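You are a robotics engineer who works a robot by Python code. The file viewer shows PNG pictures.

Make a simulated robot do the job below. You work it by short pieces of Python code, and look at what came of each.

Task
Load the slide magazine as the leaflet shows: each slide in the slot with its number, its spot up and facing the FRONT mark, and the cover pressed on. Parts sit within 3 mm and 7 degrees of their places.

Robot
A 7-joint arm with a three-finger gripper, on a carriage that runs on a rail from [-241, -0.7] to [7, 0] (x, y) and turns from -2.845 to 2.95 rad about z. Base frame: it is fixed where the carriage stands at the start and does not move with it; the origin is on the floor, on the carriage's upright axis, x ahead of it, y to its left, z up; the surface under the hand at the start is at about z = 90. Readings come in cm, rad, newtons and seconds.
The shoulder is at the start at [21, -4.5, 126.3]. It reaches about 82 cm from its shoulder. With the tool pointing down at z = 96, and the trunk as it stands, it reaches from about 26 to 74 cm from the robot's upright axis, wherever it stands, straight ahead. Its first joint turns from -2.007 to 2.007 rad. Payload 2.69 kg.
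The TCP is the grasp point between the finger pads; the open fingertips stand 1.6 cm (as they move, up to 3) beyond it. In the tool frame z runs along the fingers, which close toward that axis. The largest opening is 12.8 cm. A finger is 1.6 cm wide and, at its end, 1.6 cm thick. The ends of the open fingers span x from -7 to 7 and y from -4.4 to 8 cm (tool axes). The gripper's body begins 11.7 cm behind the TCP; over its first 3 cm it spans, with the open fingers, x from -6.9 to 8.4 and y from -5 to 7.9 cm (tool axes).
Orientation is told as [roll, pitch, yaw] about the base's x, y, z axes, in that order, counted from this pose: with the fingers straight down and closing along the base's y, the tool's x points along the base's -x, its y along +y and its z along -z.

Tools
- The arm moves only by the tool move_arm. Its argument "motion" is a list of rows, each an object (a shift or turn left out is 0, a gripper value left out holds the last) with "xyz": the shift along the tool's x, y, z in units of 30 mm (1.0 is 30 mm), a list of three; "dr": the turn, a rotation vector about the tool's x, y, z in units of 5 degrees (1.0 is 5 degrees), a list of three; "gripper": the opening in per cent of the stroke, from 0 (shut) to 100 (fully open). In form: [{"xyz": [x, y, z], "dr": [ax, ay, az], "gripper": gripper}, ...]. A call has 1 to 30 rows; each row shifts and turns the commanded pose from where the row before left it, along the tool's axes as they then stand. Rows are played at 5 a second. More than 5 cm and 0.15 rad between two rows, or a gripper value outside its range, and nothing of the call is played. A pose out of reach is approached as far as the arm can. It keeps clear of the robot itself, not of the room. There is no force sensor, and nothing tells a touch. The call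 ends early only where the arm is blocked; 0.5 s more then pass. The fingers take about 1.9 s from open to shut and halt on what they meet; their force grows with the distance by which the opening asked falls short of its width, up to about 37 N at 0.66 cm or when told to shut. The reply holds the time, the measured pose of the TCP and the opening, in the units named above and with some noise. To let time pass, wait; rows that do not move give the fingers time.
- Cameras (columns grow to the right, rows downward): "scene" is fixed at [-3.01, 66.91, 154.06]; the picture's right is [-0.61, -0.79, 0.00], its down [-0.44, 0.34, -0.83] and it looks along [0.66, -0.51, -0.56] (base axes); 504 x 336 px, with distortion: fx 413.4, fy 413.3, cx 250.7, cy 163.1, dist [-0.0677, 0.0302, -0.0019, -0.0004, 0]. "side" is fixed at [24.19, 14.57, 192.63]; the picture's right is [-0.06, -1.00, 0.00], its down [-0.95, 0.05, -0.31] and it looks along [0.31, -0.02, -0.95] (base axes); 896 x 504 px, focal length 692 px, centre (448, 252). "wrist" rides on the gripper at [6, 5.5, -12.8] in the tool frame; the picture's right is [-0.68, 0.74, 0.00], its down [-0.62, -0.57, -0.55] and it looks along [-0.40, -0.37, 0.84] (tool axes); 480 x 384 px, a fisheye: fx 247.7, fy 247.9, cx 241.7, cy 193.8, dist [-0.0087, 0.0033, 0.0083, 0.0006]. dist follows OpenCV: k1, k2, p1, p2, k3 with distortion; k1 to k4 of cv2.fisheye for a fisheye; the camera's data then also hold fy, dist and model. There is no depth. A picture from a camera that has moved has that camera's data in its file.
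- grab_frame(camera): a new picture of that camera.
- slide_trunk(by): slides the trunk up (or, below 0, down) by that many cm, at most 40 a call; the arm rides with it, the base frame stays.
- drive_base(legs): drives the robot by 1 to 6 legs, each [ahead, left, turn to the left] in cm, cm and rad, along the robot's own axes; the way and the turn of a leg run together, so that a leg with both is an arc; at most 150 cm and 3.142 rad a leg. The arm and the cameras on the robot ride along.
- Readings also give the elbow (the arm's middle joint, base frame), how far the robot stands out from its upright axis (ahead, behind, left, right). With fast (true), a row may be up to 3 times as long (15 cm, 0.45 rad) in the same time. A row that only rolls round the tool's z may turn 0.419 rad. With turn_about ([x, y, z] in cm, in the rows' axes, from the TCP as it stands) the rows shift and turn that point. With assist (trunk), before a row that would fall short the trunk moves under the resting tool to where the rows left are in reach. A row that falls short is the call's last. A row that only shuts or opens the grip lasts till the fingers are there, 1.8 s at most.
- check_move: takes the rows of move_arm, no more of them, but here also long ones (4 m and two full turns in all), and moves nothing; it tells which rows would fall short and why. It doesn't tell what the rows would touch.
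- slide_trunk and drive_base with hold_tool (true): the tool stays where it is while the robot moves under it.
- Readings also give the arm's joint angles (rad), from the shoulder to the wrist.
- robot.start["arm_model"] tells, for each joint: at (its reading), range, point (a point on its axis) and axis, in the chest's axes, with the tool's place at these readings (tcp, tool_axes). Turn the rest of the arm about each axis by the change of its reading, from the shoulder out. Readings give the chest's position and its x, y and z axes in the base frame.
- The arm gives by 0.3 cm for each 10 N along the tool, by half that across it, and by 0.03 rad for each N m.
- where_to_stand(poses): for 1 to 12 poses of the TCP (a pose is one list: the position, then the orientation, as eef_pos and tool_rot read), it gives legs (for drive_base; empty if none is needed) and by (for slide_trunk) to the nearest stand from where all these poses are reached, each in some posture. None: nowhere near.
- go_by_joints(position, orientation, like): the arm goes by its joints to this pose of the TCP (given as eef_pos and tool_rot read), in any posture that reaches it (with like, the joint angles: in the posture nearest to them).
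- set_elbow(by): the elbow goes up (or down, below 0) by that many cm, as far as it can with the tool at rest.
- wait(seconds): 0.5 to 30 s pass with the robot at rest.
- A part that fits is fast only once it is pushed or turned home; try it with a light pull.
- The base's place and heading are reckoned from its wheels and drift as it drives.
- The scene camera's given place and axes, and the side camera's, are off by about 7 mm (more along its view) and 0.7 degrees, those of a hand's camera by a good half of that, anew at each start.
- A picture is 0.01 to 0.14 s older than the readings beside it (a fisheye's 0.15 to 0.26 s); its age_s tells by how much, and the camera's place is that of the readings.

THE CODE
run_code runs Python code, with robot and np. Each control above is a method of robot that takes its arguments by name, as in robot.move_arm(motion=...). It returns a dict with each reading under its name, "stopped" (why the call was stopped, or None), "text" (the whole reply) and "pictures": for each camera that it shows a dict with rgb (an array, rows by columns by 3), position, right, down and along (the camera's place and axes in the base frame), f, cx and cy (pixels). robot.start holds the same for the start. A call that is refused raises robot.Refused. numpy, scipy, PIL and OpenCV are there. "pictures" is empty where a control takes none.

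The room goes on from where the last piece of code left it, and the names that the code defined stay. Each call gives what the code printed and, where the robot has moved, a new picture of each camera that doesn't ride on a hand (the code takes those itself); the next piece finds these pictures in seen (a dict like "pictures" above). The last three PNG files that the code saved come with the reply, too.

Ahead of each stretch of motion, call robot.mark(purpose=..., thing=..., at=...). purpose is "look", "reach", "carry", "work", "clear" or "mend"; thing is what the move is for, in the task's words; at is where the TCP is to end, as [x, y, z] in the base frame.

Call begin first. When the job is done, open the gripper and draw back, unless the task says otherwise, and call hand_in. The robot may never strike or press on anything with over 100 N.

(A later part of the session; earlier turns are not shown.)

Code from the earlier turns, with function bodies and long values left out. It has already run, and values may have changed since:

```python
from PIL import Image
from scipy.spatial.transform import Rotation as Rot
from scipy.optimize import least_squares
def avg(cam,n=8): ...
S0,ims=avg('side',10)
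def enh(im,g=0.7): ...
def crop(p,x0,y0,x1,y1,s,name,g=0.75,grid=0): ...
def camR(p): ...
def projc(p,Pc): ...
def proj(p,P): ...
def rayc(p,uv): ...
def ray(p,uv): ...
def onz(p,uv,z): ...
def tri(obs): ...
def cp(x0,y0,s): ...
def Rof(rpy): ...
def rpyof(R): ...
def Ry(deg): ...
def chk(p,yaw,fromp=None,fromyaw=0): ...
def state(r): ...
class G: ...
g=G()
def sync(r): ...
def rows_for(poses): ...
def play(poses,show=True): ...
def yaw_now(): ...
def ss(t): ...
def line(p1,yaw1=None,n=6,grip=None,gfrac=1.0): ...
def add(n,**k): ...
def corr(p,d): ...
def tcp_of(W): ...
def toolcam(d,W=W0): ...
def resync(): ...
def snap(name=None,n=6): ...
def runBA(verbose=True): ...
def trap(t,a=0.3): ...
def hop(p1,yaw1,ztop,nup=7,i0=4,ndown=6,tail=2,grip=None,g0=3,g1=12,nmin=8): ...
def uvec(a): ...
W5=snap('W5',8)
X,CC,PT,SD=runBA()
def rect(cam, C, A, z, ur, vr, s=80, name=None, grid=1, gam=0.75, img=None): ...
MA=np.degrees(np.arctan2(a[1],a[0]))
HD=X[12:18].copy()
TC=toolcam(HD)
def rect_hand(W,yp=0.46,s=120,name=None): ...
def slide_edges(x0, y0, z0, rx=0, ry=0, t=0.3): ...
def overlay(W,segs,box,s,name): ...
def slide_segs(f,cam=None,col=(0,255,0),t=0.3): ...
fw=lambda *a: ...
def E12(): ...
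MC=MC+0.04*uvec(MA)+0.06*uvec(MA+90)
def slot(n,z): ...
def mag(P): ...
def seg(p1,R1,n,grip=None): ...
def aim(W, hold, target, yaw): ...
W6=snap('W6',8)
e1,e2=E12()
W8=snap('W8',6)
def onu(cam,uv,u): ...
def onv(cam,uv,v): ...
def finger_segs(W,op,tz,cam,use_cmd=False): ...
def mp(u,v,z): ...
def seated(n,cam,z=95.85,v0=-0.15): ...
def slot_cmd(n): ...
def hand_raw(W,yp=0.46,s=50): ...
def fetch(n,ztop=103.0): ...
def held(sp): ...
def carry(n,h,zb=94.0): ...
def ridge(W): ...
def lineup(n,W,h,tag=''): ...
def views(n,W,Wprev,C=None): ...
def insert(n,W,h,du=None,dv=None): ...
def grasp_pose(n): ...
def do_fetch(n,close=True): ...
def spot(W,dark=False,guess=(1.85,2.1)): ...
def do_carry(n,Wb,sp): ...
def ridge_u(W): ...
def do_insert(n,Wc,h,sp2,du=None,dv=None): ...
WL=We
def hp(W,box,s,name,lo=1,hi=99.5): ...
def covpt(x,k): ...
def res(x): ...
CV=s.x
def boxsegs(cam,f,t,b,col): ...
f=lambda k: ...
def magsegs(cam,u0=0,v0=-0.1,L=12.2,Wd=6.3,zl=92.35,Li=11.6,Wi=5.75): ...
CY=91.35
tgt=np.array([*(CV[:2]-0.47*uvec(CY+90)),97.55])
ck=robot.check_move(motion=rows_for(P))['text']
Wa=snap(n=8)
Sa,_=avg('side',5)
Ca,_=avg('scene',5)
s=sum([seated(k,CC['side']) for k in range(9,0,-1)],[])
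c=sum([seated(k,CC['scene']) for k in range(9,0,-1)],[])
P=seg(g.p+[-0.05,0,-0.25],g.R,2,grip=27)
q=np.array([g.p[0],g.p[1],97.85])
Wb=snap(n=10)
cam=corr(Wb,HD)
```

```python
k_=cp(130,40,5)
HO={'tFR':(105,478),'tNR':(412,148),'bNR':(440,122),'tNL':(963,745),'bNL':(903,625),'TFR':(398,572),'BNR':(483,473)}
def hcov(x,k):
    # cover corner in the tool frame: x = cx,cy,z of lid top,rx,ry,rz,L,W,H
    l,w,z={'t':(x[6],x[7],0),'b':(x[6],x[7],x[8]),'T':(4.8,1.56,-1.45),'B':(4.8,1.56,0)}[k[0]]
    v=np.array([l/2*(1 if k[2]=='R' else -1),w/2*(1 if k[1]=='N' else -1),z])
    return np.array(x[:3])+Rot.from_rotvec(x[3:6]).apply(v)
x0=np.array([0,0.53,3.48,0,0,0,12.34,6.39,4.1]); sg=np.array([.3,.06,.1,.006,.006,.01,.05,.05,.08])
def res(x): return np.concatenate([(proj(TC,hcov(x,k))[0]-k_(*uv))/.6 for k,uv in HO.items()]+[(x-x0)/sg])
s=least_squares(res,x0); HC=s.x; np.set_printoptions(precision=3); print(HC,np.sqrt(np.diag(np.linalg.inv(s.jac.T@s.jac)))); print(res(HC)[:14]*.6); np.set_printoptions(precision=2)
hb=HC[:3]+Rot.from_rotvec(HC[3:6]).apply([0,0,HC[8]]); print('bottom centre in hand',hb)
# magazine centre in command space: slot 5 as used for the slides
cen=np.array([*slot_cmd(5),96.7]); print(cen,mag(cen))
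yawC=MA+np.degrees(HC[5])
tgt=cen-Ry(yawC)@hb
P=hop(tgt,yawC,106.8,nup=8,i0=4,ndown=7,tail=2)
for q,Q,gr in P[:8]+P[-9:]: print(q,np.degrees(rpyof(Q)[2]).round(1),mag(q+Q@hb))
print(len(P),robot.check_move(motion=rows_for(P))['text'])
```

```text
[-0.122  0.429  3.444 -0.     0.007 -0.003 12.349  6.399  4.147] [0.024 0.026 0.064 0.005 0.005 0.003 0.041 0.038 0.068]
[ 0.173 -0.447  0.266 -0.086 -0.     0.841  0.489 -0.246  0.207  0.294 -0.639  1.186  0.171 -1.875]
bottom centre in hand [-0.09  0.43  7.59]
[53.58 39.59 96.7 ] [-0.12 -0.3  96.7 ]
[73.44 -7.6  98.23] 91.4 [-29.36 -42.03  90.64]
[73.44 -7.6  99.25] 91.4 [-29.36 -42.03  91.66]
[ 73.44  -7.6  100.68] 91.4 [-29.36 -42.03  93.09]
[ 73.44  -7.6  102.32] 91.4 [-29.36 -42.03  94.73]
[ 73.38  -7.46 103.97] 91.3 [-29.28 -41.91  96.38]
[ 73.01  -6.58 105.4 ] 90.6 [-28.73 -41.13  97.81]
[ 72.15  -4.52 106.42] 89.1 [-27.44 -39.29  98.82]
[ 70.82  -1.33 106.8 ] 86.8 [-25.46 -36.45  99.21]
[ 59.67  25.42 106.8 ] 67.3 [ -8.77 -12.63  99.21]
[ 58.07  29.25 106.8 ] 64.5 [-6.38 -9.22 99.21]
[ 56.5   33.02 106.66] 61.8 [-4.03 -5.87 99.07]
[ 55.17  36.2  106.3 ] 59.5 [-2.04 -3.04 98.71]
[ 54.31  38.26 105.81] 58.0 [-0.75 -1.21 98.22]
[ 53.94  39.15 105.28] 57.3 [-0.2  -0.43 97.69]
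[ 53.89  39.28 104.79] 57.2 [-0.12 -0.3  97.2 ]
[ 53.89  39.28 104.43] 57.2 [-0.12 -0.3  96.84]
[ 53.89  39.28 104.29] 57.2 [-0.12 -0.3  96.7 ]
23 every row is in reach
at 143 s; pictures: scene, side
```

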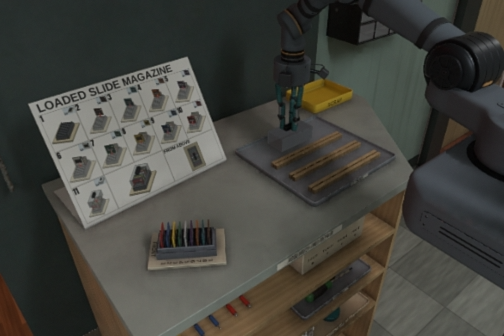

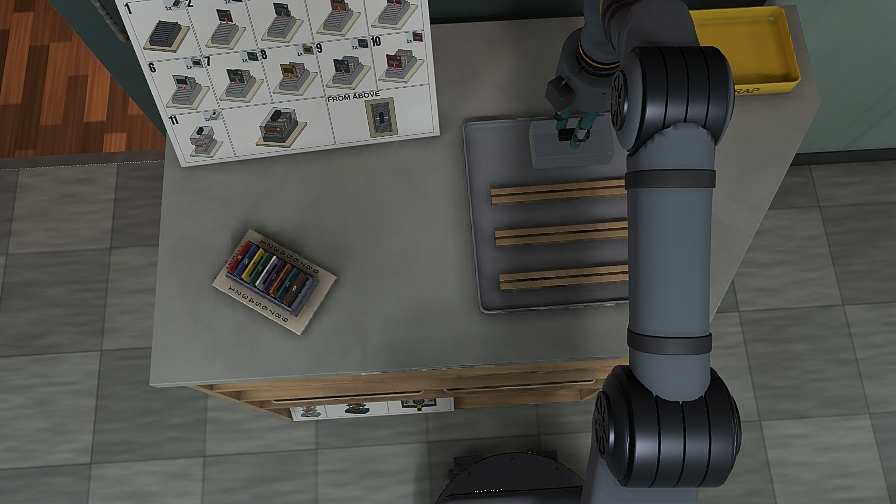

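```python
robot.mark(purpose='carry',thing='cover',at=[float(tgt[0]),float(tgt[1]),100.0])
r=play(P)
K1=snap(n=10); KC1,_=avg('scene',6); cam=corr(K1,HD)
fh=lambda k: hcov(HC,k)
overlay(K1,boxsegs(TC,fh,'t','b',(255,255,0))+magsegs(cam),(130,20,390,280),5,'a.png')
crop(K1,130,20,390,280,5,'b.png')
_=crop(KC1,140,170,235,275,12,'c.png')
```

```text
t 147.9 pos [53.87, 39.38, 104.38] cmd [ 53.89  39.28 104.29] rot [0.003, -0.004, 1.002] cmd [0.0, 0.0, 0.999] open 2.61 stopped None 
  q [-0.339, -0.559, 0.836, 1.456, -0.258, 0.99, -0.374] chest [6.01, 0.03, 128.32]
cam-derived tcp [ 53.81  39.3  104.11] [0.0041, -0.0037, 1.0053] minus cmd [-0.07  0.02 -0.18]
at 148 s; pictures: scene, side, a.png, b.png, c.png
```

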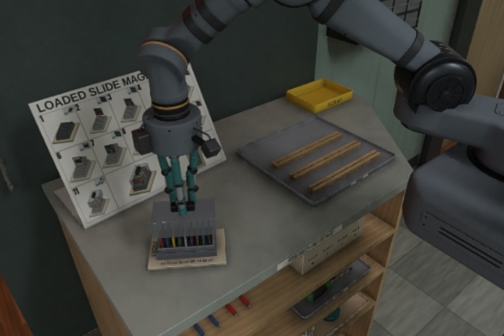

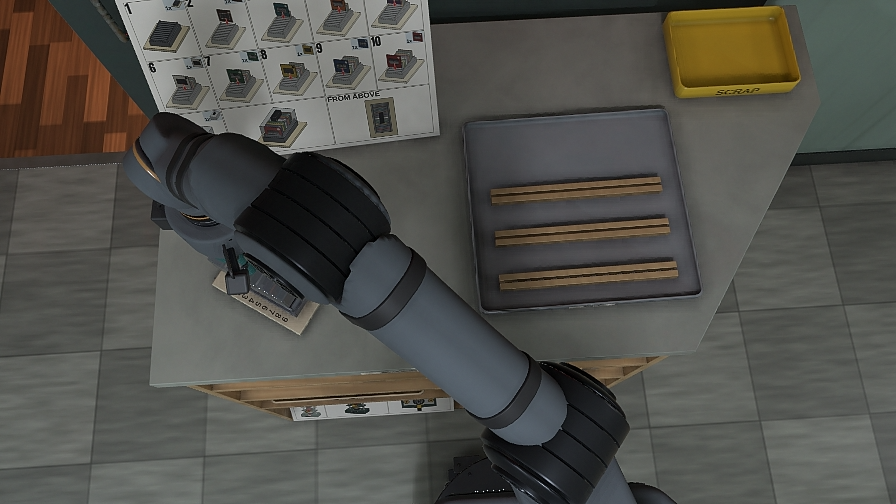

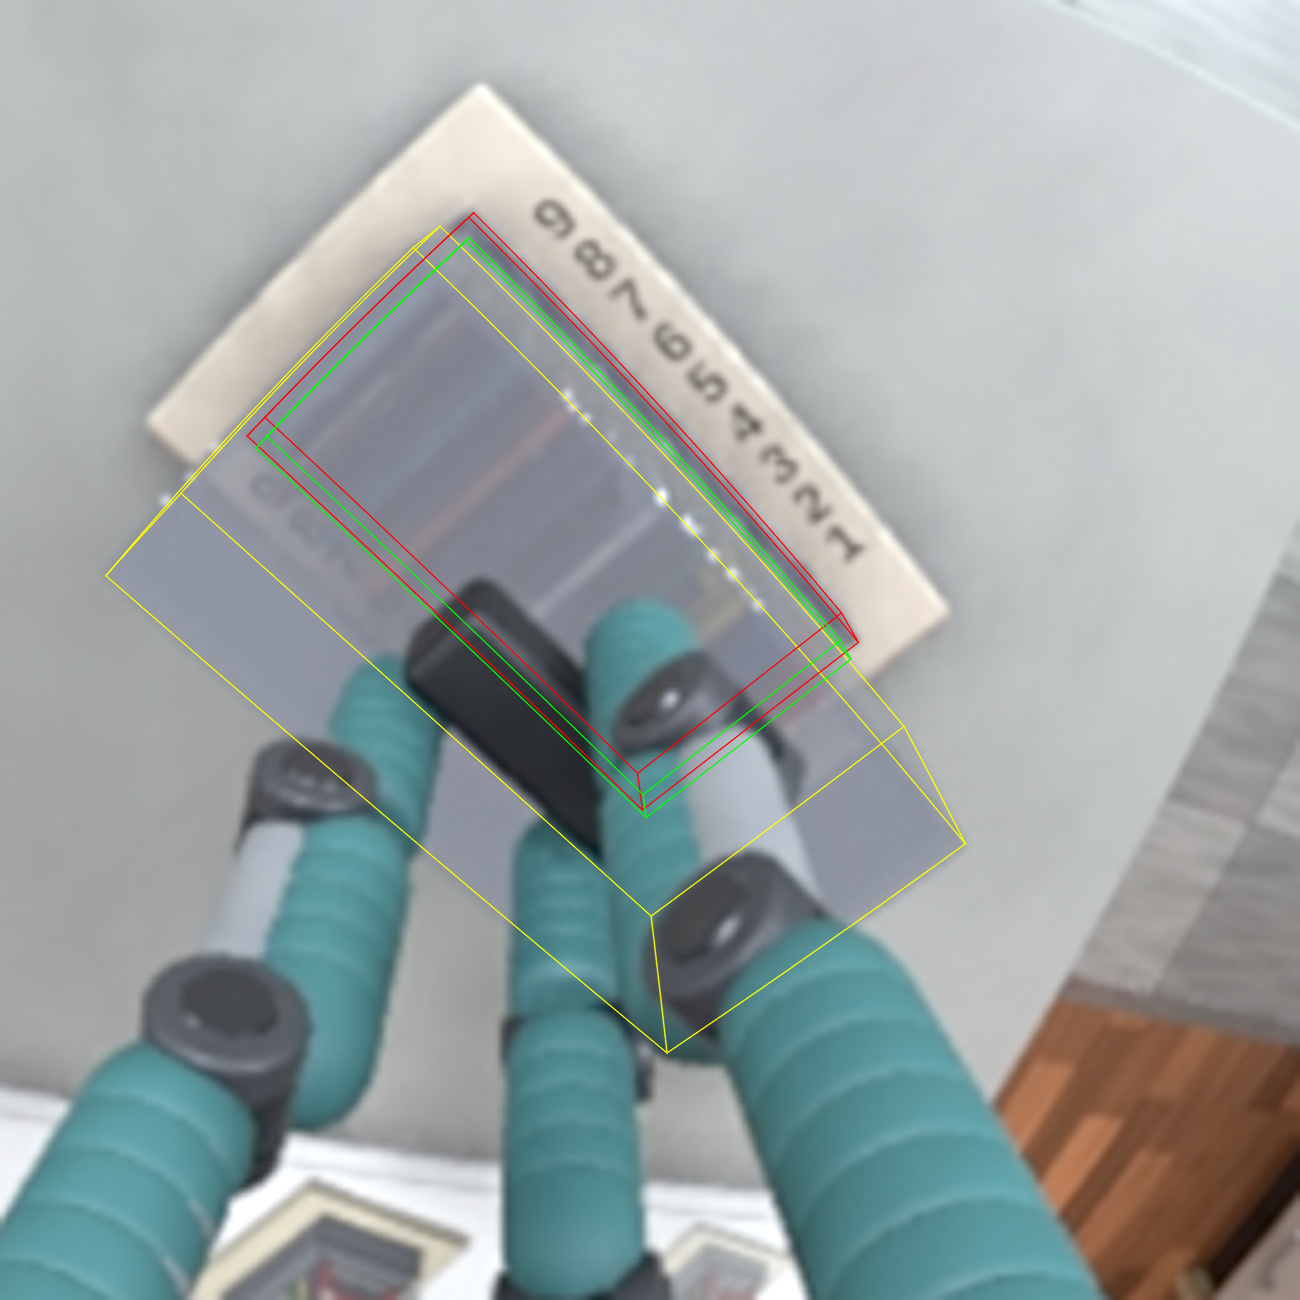

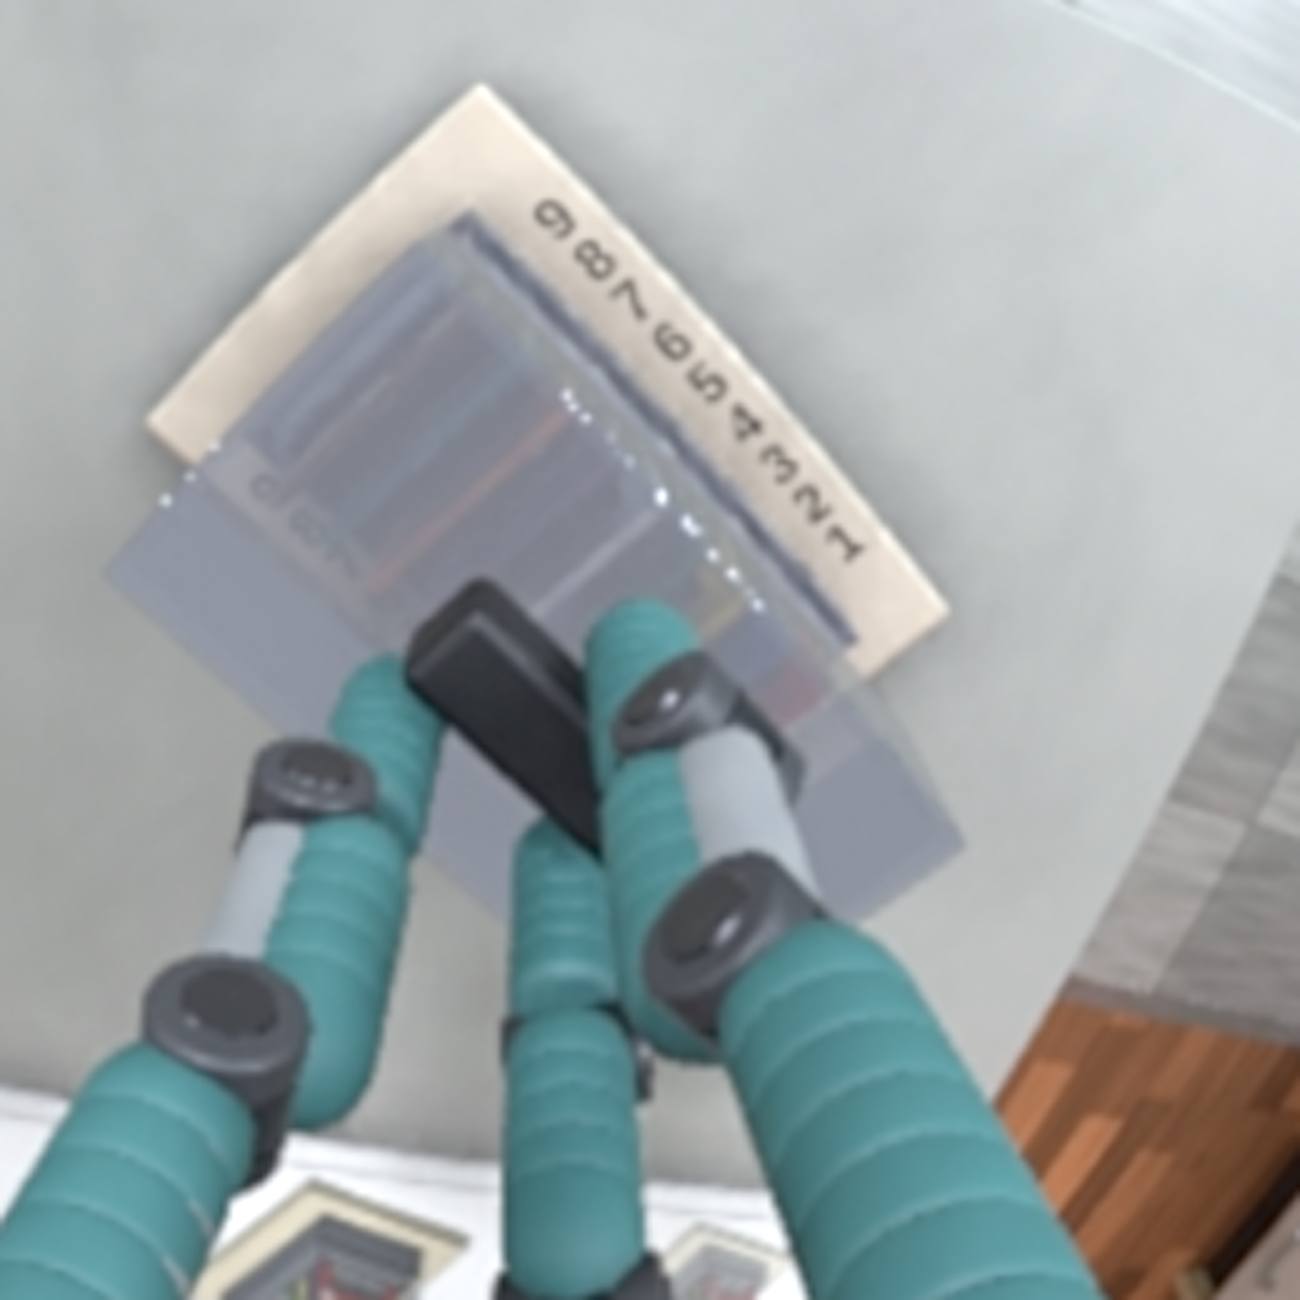

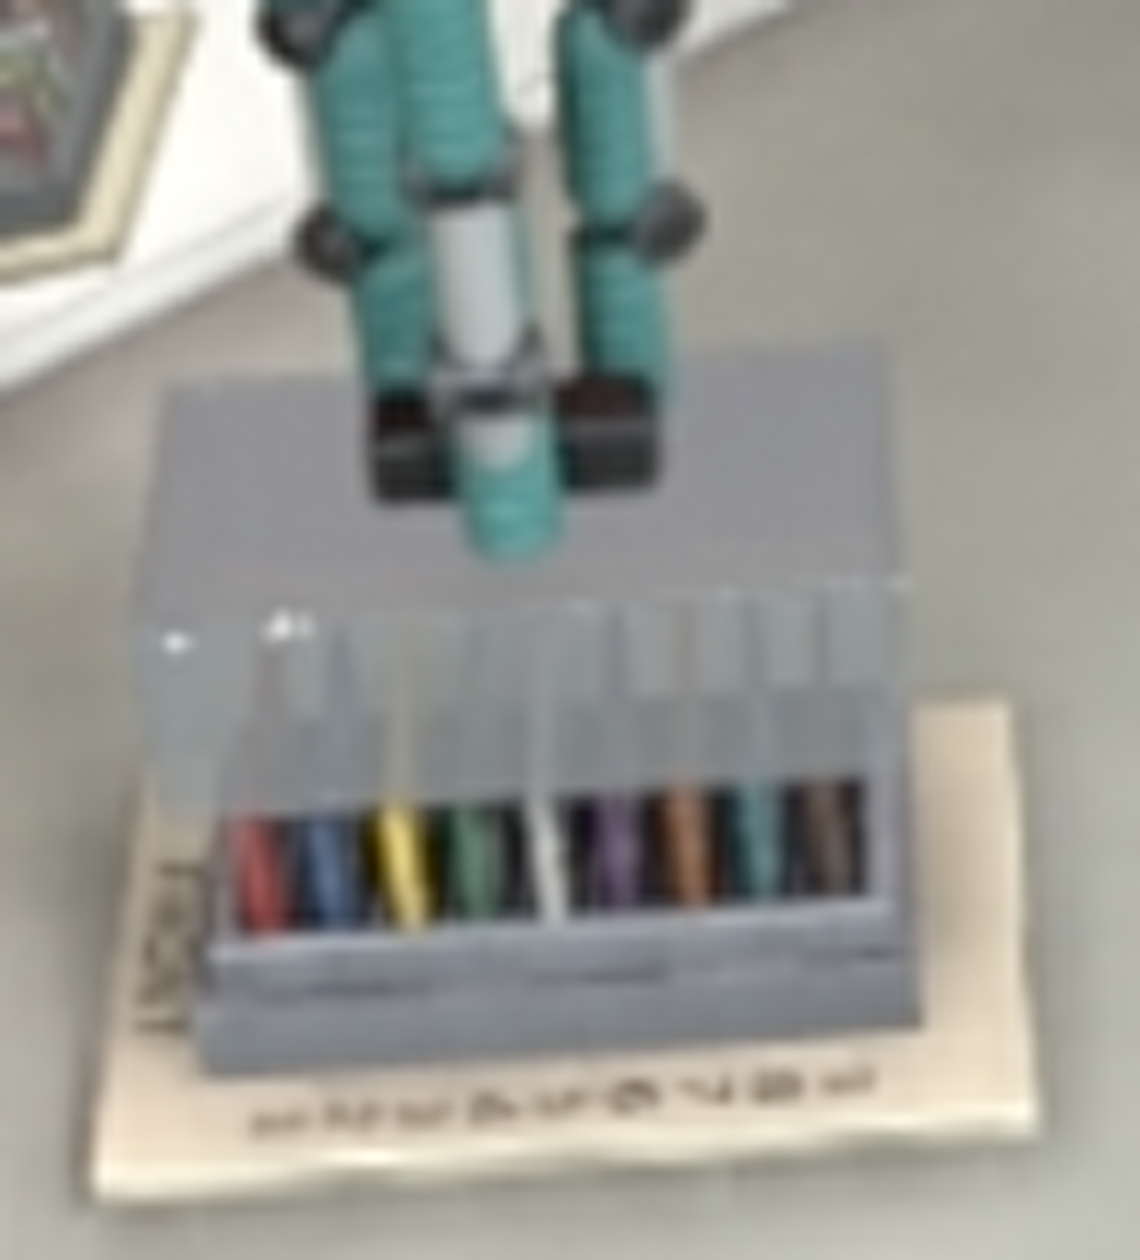

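```python
from scipy.ndimage import map_coordinates, gaussian_filter1d
def edge_off(W,cam,A,B,N,rng=0.3,pol=0,n=40,ch=None):
    # offset (cm, along N) of the strongest edge near the 3D segment A-B
    lin=(W['f32']/255.)**2.2; L=lin.mean(2) if ch is None else lin[...,ch]
    ts=np.linspace(0,1,n); os_=np.arange(-rng-.15,rng+.15,0.01)
    Pts=A[None,None]+ts[:,None,None]*(B-A)[None,None]+os_[None,:,None]*np.array(N)[None,None]
    uv=proj(cam,Pts.reshape(-1,3))-.5
    pr=np.median(map_coordinates(L,[uv[:,1],uv[:,0]],order=3).reshape(n,-1),0)
    d=gaussian_filter1d(pr,3,order=1); d=np.abs(d) if pol==0 else d*pol
    m=np.abs(os_)<=rng; i=np.argmax(np.where(m,d,-1))
    return os_[i]
ez=np.array([0,0,1.])
def mag_edges(W,cam,vc=-0.11):
    o={}
    for nm,(ua,ub) in {'near_b':(-5.8,-2.5),'near_m':(-1.5,1.5),'near_f':(2.5,5.8)}.items():
        o['base '+nm]=edge_off(W,cam,mp(ua,vc+3.2,90.65),mp(ub,vc+3.2,90.65),e2,pol=1)
    for nm,(ua,ub) in {'near_b':(-7.6,-3),'near_f':(3,7.6)}.items():
        o['board '+nm]=edge_off(W,cam,mp(ua,vc+5.2,90.65),mp(ub,vc+5.2,90.65),e2,pol=-1)
    for nm,(va,vb) in {'back_n':(1,4.8),'back_f':(-4.8,-1)}.items():
        o['board '+nm]=edge_off(W,cam,mp(-7.97,va,90.65),mp(-7.97,vb,90.65),e1,pol=1)
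    o['board front']=edge_off(W,cam,mp(7.97,3.2,90.65),mp(7.97,4.8,90.65),e1,pol=-1)
    o['board far']=edge_off(W,cam,mp(-7.7,vc-5.2,90.65),mp(-6.8,vc-5.2,90.65),e2,pol=1)
    return {k:round(float(v),2) for k,v in o.items()}
cam=corr(K1,HD); print('K1',mag_edges(K1,cam))
for nm,W in (('W5',W5),('W6',W6),('W8',W8),('WL',WL)):
    v1,v2=ridge(W); print(nm,round(v1-2.745,2),mag_edges(W,corr(W,HD)))
print('side',mag_edges(S0,CC['side']))
def cover_edges(W,HC):
    F=lambda k: hcov(HC,k); ex,ey=np.array([1.,0,0]),np.array([0,1.,0]); o={}
    def sub(a,b,t0,t1): return F(a)+(F(b)-F(a))*t0,F(a)+(F(b)-F(a))*t1
    o['top back n']=edge_off(W,TC,*sub('tNR','tFR',.1,.45),ex,pol=1); o['top back f']=edge_off(W,TC,*sub('tNR','tFR',.8,.97),ex,pol=1)
    o['top far b']=edge_off(W,TC,*sub('tFR','tFL',.03,.25),ey,pol=-1); o['top far m']=edge_off(W,TC,*sub('tFR','tFL',.48,.62),ey,pol=-1)
    o['top front']=edge_off(W,TC,*sub('tNL','tFL',.04,.3),ex,pol=-1)
    o['bot near b']=edge_off(W,TC,*sub('bNR','bNL',.08,.4),ey,rng=.15,pol=-1); o['bot near f']=edge_off(W,TC,*sub('bNR','bNL',.88,.98),ey,rng=.2,pol=1)
    return {k:round(float(v),2) for k,v in o.items()}
print(cover_edges(K1,HC))
p,R=tcp_of(K1); print('cover bottom centre',mag(p+R@hb),'yaw',np.degrees(rpyof(R)[2])-np.degrees(HC[5])-MA)
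_=rect(cam,MC,MA,92.45,(-9,9),(-6,6),s=75,name='a.png')
```

```text
K1 {'base near_b': -0.04, 'base near_m': -0.07, 'base near_f': -0.07, 'board near_b': -0.01, 'board near_f': 0.02, 'board back_n': -0.05, 'board back_f': -0.06, 'board front': -0.23, 'board far': 0.16}
W5 -0.02 {'base near_b': -0.13, 'base near_m': -0.14, 'base near_f': -0.16, 'board near_b': -0.01, 'board near_f': -0.01, 'board back_n': 0.02, 'board back_f': 0.01, 'board front': -0.12, 'board far': -0.3}
W6 -0.07 {'base near_b': 0.01, 'base near_m': 0.03, 'base near_f': -0.26, 'board near_b': -0.02, 'board near_f': -0.06, 'board back_n': 0.02, 'board back_f': 0.11, 'board front': -0.1, 'board far': 0.02}
W8 -0.14 {'base near_b': -0.05, 'base near_m': -0.05, 'base near_f': -0.06, 'board near_b': -0.11, 'board near_f': -0.13, 'board back_n': 0.01, 'board back_f': 0.29, 'board front': -0.15, 'board far': -0.3}
WL -0.02 {'base near_b': 0.04, 'base near_m': 0.02, 'base near_f': 0.02, 'board near_b': -0.03, 'board near_f': -0.03, 'board back_n': 0.05, 'board back_f': -0.09, 'board front': -0.1, 'board far': 0.0}
side {'base near_b': 0.0, 'base near_m': 0.07, 'base near_f': -0.06, 'board near_b': 0.07, 'board near_f': 0.07, 'board back_n': -0.03, 'board back_f': -0.04, 'board front': -0.05, 'board far': 0.15}
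{'top back n': 0.08, 'top back f': 0.1, 'top far b': -0.08, 'top far m': -0.15, 'top front': -0.1, 'bot near b': 0.14, 'bot near f': 0.1}
cover bottom centre [-0.11 -0.2  96.52] yaw 0.3496214095581891
at 148 s; pictures: a.png
```

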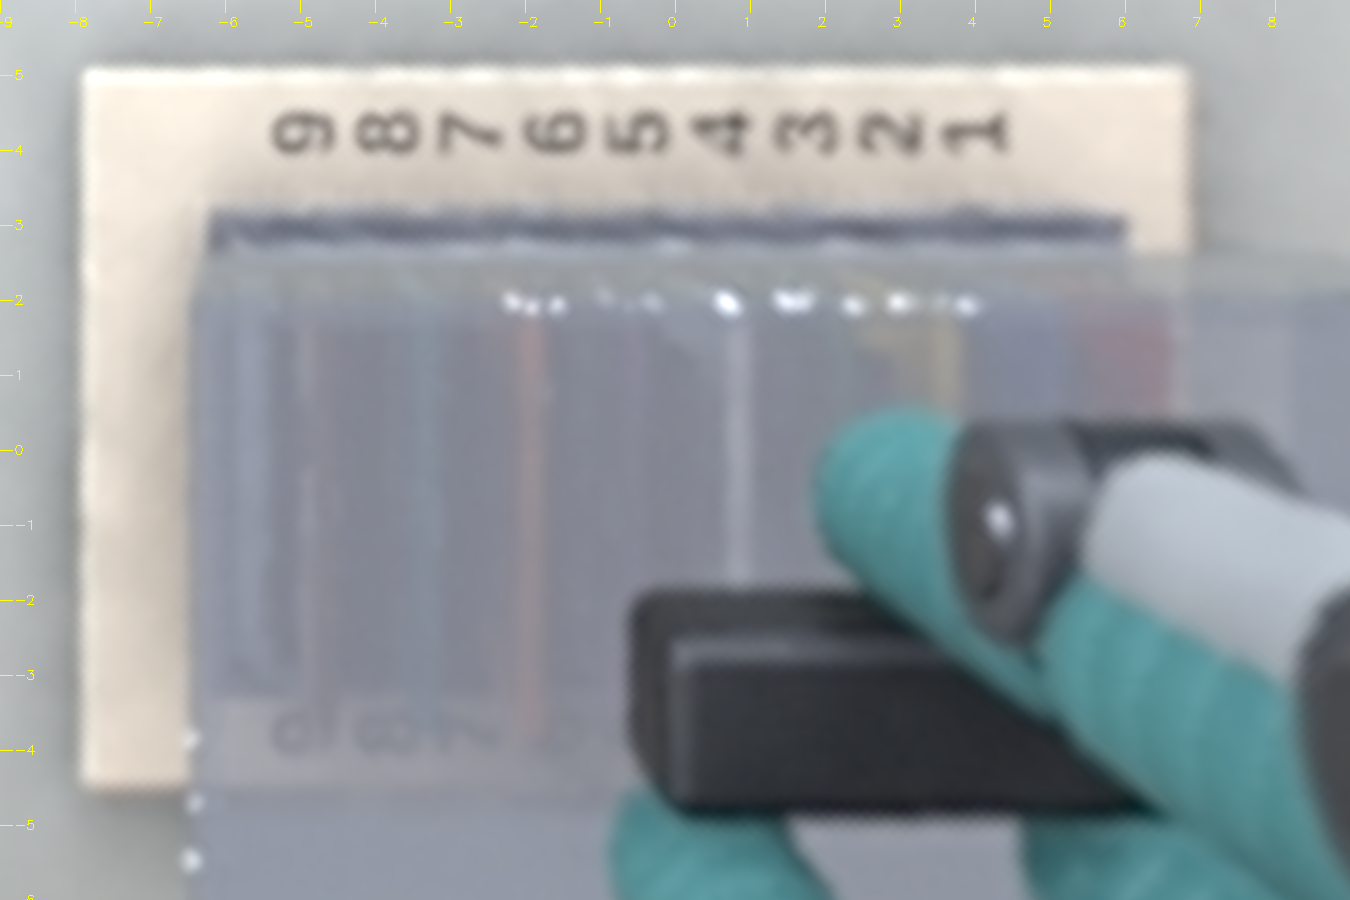

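```python
p0=g.p.copy(); P=[]
for i in range(1,8):
    q=p0+(0.10*e1+0.09*e2)*ss(i/2); q[2]=p0[2]-2.8*ss(i/7); P.append((q,g.R,None))
r=play(P)
K2=snap(n=10); KC2,_=avg('scene',6); cam=corr(K2,HD)
print(mag_edges(K2,cam)); print(cover_edges(K2,HC))
p,R=tcp_of(K2); print('cover bottom centre',mag(p+R@hb),'yaw',np.degrees(rpyof(R)[2])-np.degrees(HC[5])-MA)
_=rect(cam,MC,MA,92.45,(-9,9),(-6,6),s=75,name='a.png')
_=crop(KC2,140,185,235,275,13,'c.png')
```

```text
t 149.5 pos [53.88, 39.56, 101.39] cmd [ 53.87  39.41 101.49] rot [0.003, -0.004, 1.002] cmd [0.0, 0.0, 0.999] open 2.61 stopped None 
  q [-0.337, -0.564, 0.899, 1.459, -0.234, 0.909, -0.347] chest [6.03, 0.05, 128.32]
cam-derived tcp [ 53.7   39.31 101.31] [0.0048, -0.0023, 1.0054] minus cmd [-0.17 -0.1  -0.18]
{'base near_b': -0.01, 'base near_m': -0.1, 'base near_f': -0.01, 'board near_b': 0.0, 'board near_f': 0.02, 'board back_n': -0.21, 'board back_f': -0.2, 'board front': -0.3, 'board far': 0.18}
{'top back n': 0.07, 'top back f': 0.14, 'top far b': -0.09, 'top far m': -0.3, 'top front': -0.1, 'bot near b': 0.0, 'bot near f': 0.13}
cover bottom centre [-0.18 -0.09 93.72] yaw 0.35786668703423885
at 150 s; pictures: scene, side, a.png, c.png
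```

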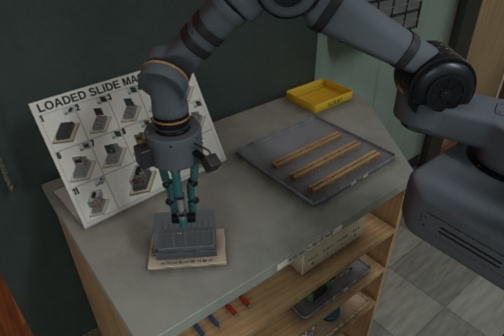

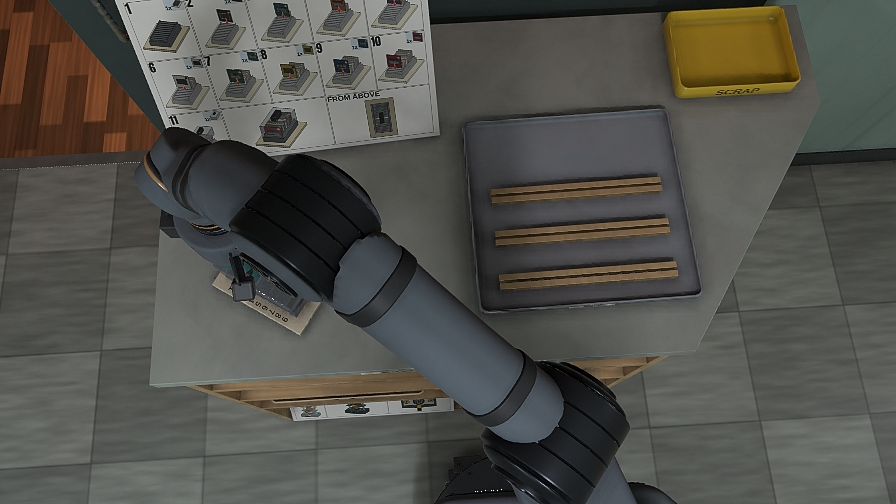

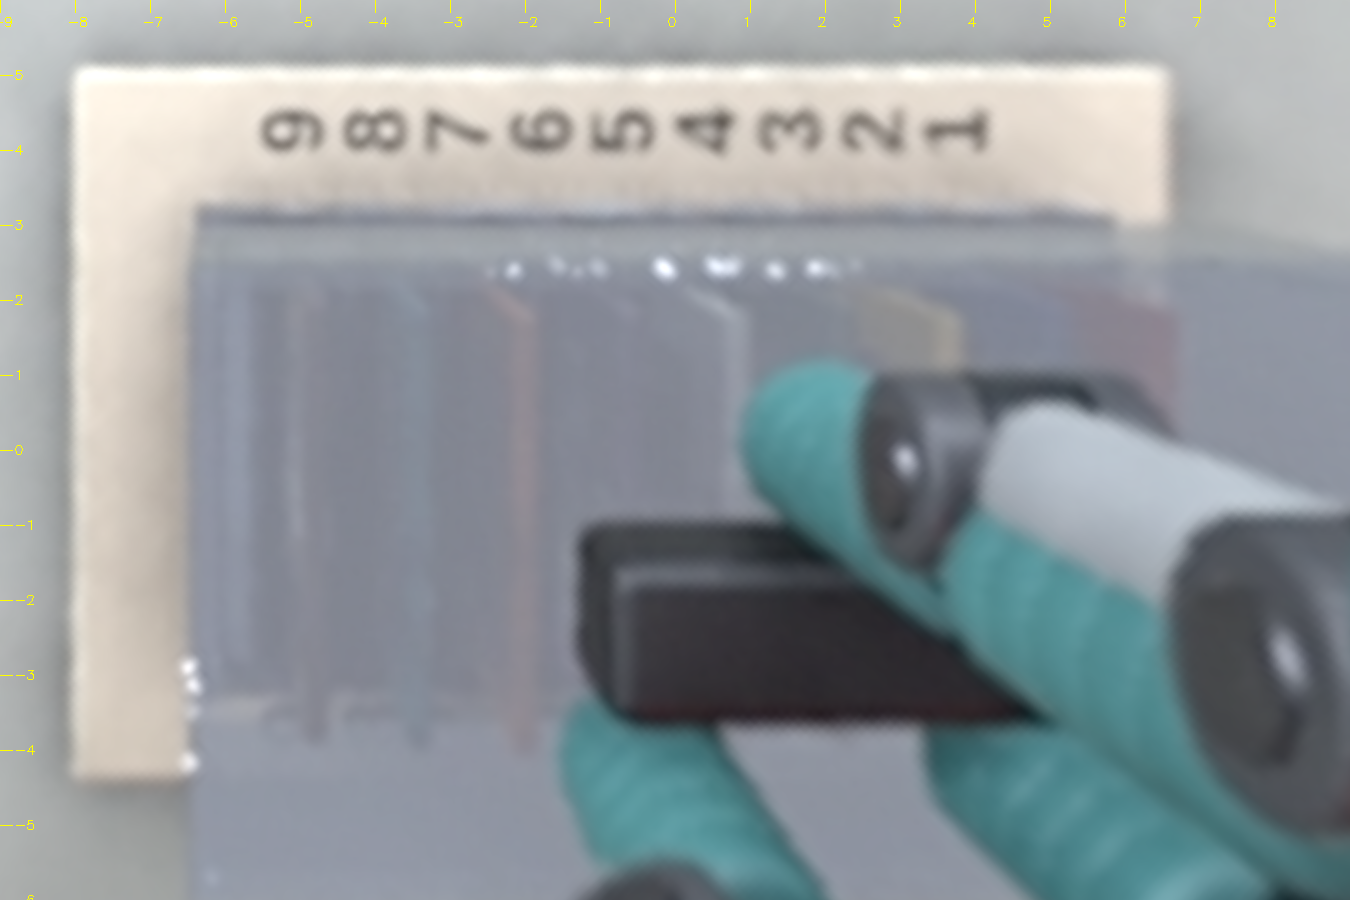

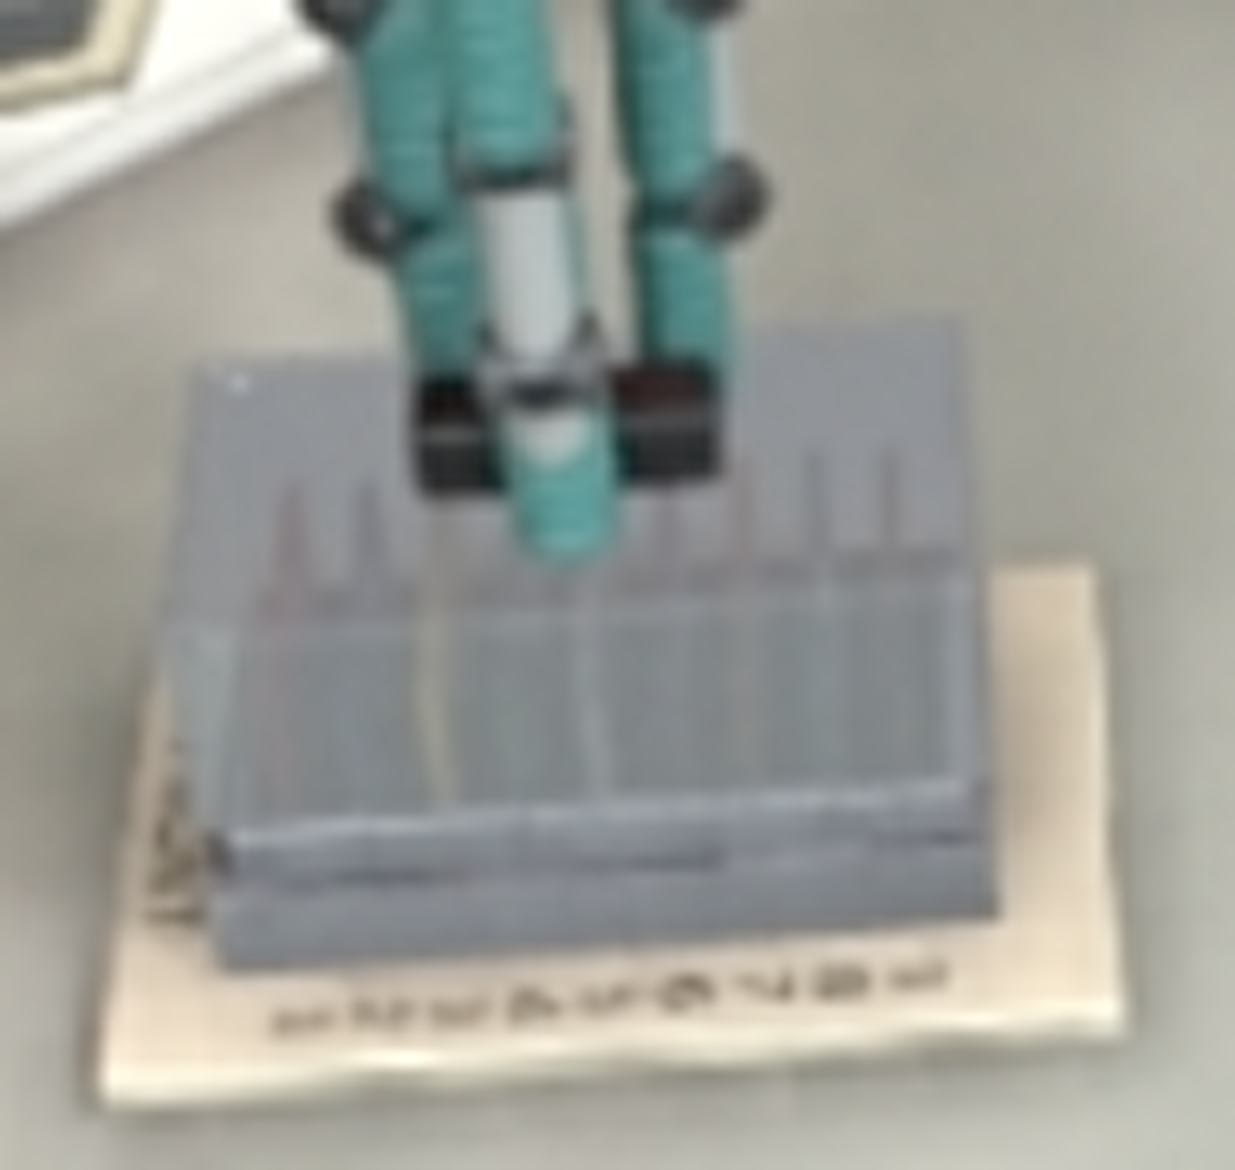

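```python
r=play(seg(g.p+[0,0,-1.1]+0.01*e1+0.01*e2,g.R,5))
K3=snap(n=8); KC3,_=avg('scene',6); cam=corr(K3,HD)
print(mag_edges(K3,cam)); print(cover_edges(K3,HC))
p,R=tcp_of(K3); print('cover bottom centre',mag(p+R@hb),'yaw',np.degrees(rpyof(R)[2])-np.degrees(HC[5])-MA)
_=rect(cam,MC,MA,92.45,(-9,9),(-6,6),s=75,name='a.png')
_=crop(KC3,140,185,235,275,13,'c.png')
```

```text
t 150.8 pos [53.95, 39.47, 100.34] cmd [ 53.86  39.43 100.39] rot [0.004, -0.004, 1.006] cmd [0.0, 0.0, 0.999] open 2.61 stopped None 
  q [-0.335, -0.567, 0.923, 1.459, -0.227, 0.88, -0.339] chest [6.03, 0.04, 128.32]
cam-derived tcp [ 53.79  39.39 100.28] [0.0052, -0.0036, 1.0049] minus cmd [-0.07 -0.04 -0.11]
{'base near_b': 0.03, 'base near_m': 0.05, 'base near_f': -0.12, 'board near_b': -0.03, 'board near_f': -0.01, 'board back_n': -0.08, 'board back_f': -0.08, 'board front': -0.23, 'board far': 0.15}
{'top back n': 0.07, 'top back f': 0.2, 'top far b': -0.09, 'top far m': -0.3, 'top front': -0.1, 'bot near b': -0.07, 'bot near f': 0.14}
cover bottom centre [-0.05 -0.13 92.7 ] yaw 0.3288016237235425
at 151 s; pictures: scene, side, a.png, c.png
```

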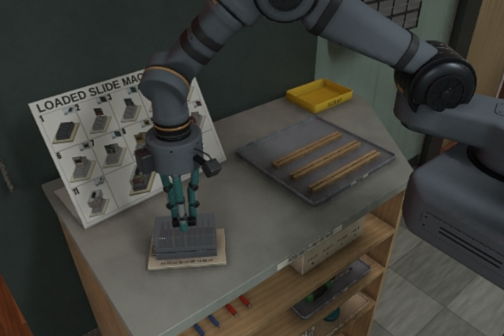

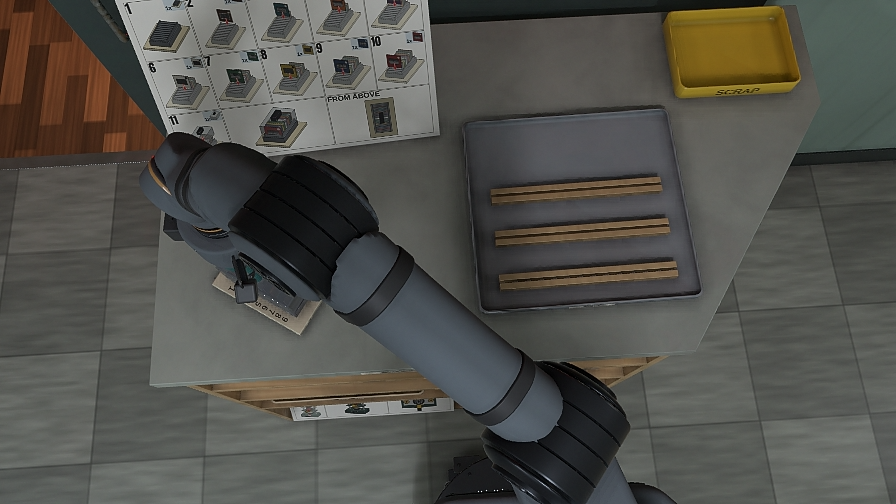

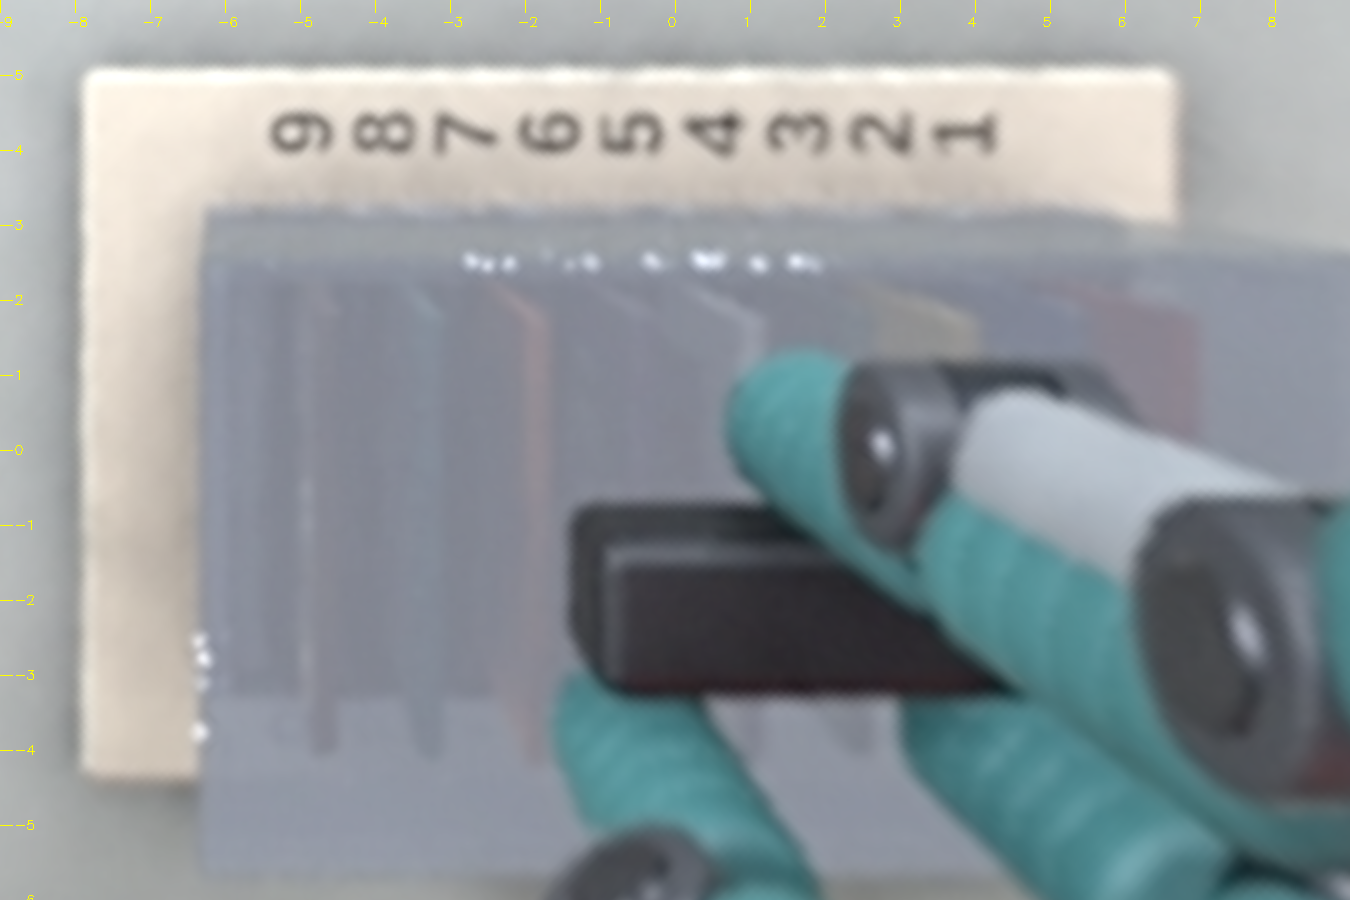

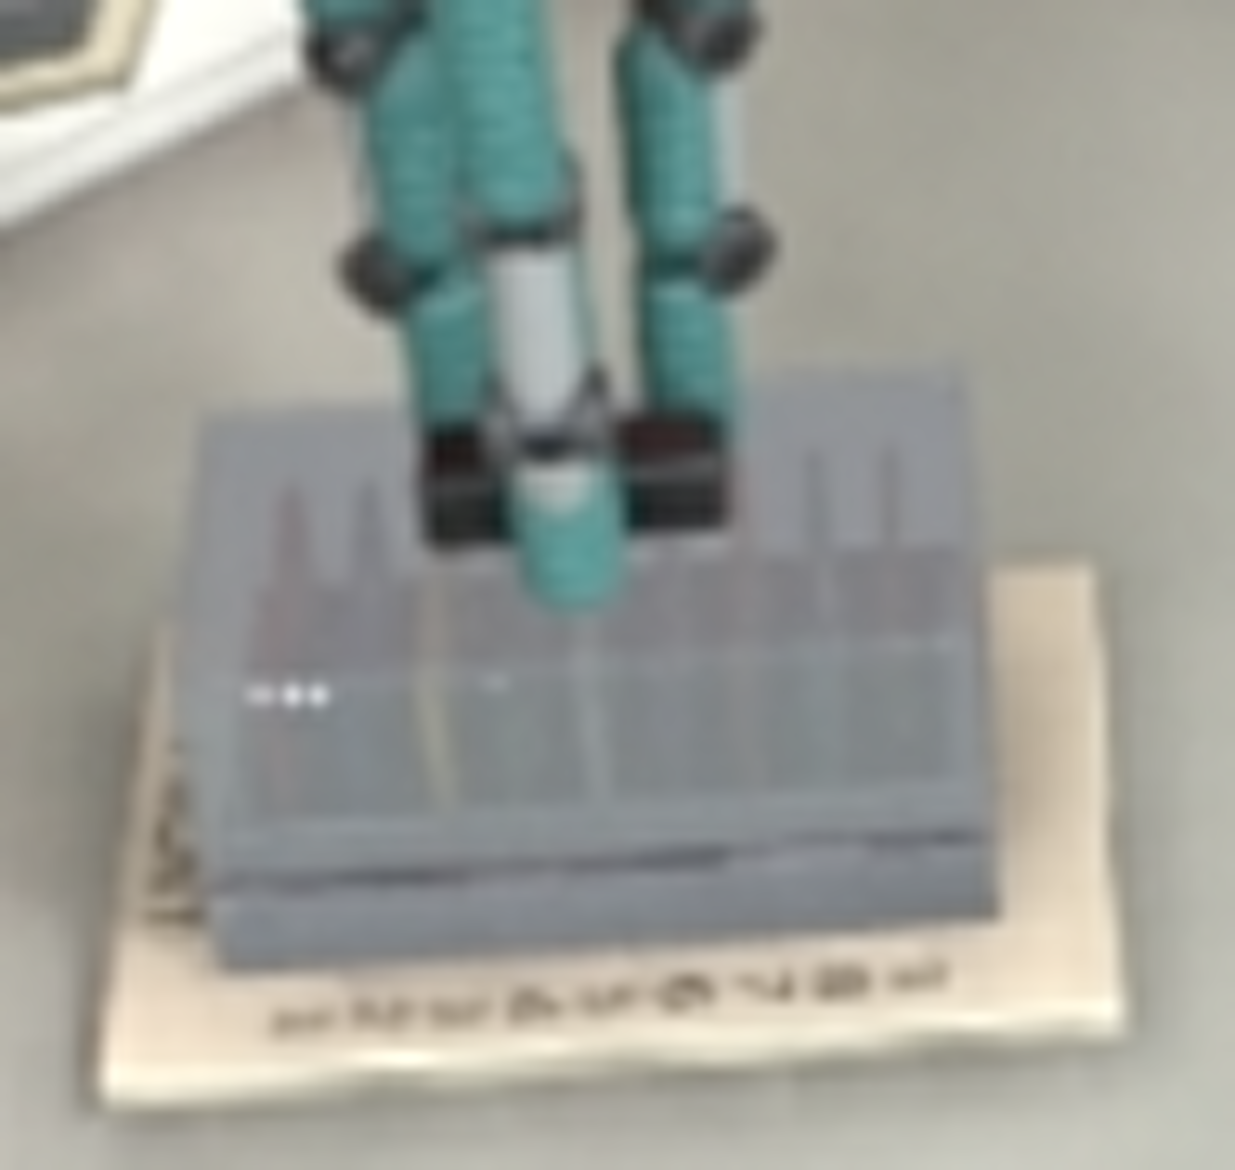

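```python
pk=g.p.copy()
robot.mark(purpose='work',thing='cover',at=[float(pk[0]),float(pk[1]),float(pk[2]-0.3)])
P=seg(pk+[0,0,-1.1],g.R,6); P+= [(P[-1][0],g.R,None)]*2
r=play(P)
K4=snap(n=8); KC4,_=avg('scene',6); cam=corr(K4,HD)
print(mag_edges(K4,cam)); print(cover_edges(K4,HC))
p,R=tcp_of(K4); print('cover bottom centre',mag(p+R@hb))
_=rect(cam,MC,MA,92.45,(-9,9),(-6,6),s=75,name='a.png')
Image.fromarray(np.vstack([crop(KC3,140,208,235,268,12,None),crop(KC4,140,208,235,268,12,None)])).save('c.png')
```

```text
t 152.4 pos [54.05, 39.46, 99.98] cmd [53.86 39.43 99.29] rot [0.004, -0.002, 1.006] cmd [0.0, 0.0, 0.999] open 2.61 stopped None 
  q [-0.339, -0.56, 0.941, 1.443, -0.225, 0.883, -0.344] chest [5.81, -0.2, 128.38]
cam-derived tcp [53.79 39.36 99.96] [0.0043, -0.0006, 1.0043] minus cmd [-0.07 -0.07  0.67]
{'base near_b': 0.04, 'base near_m': 0.0, 'base near_f': -0.11, 'board near_b': -0.02, 'board near_f': -0.02, 'board back_n': -0.14, 'board back_f': -0.16, 'board front': -0.2, 'board far': 0.08}
{'top back n': 0.08, 'top back f': 0.15, 'top far b': -0.13, 'top far m': -0.28, 'top front': -0.1, 'bot near b': -0.08, 'bot near f': 0.07}
cover bottom centre [-0.1  -0.15 92.37]
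at 152 s; pictures: scene, side, a.png, c.png
```

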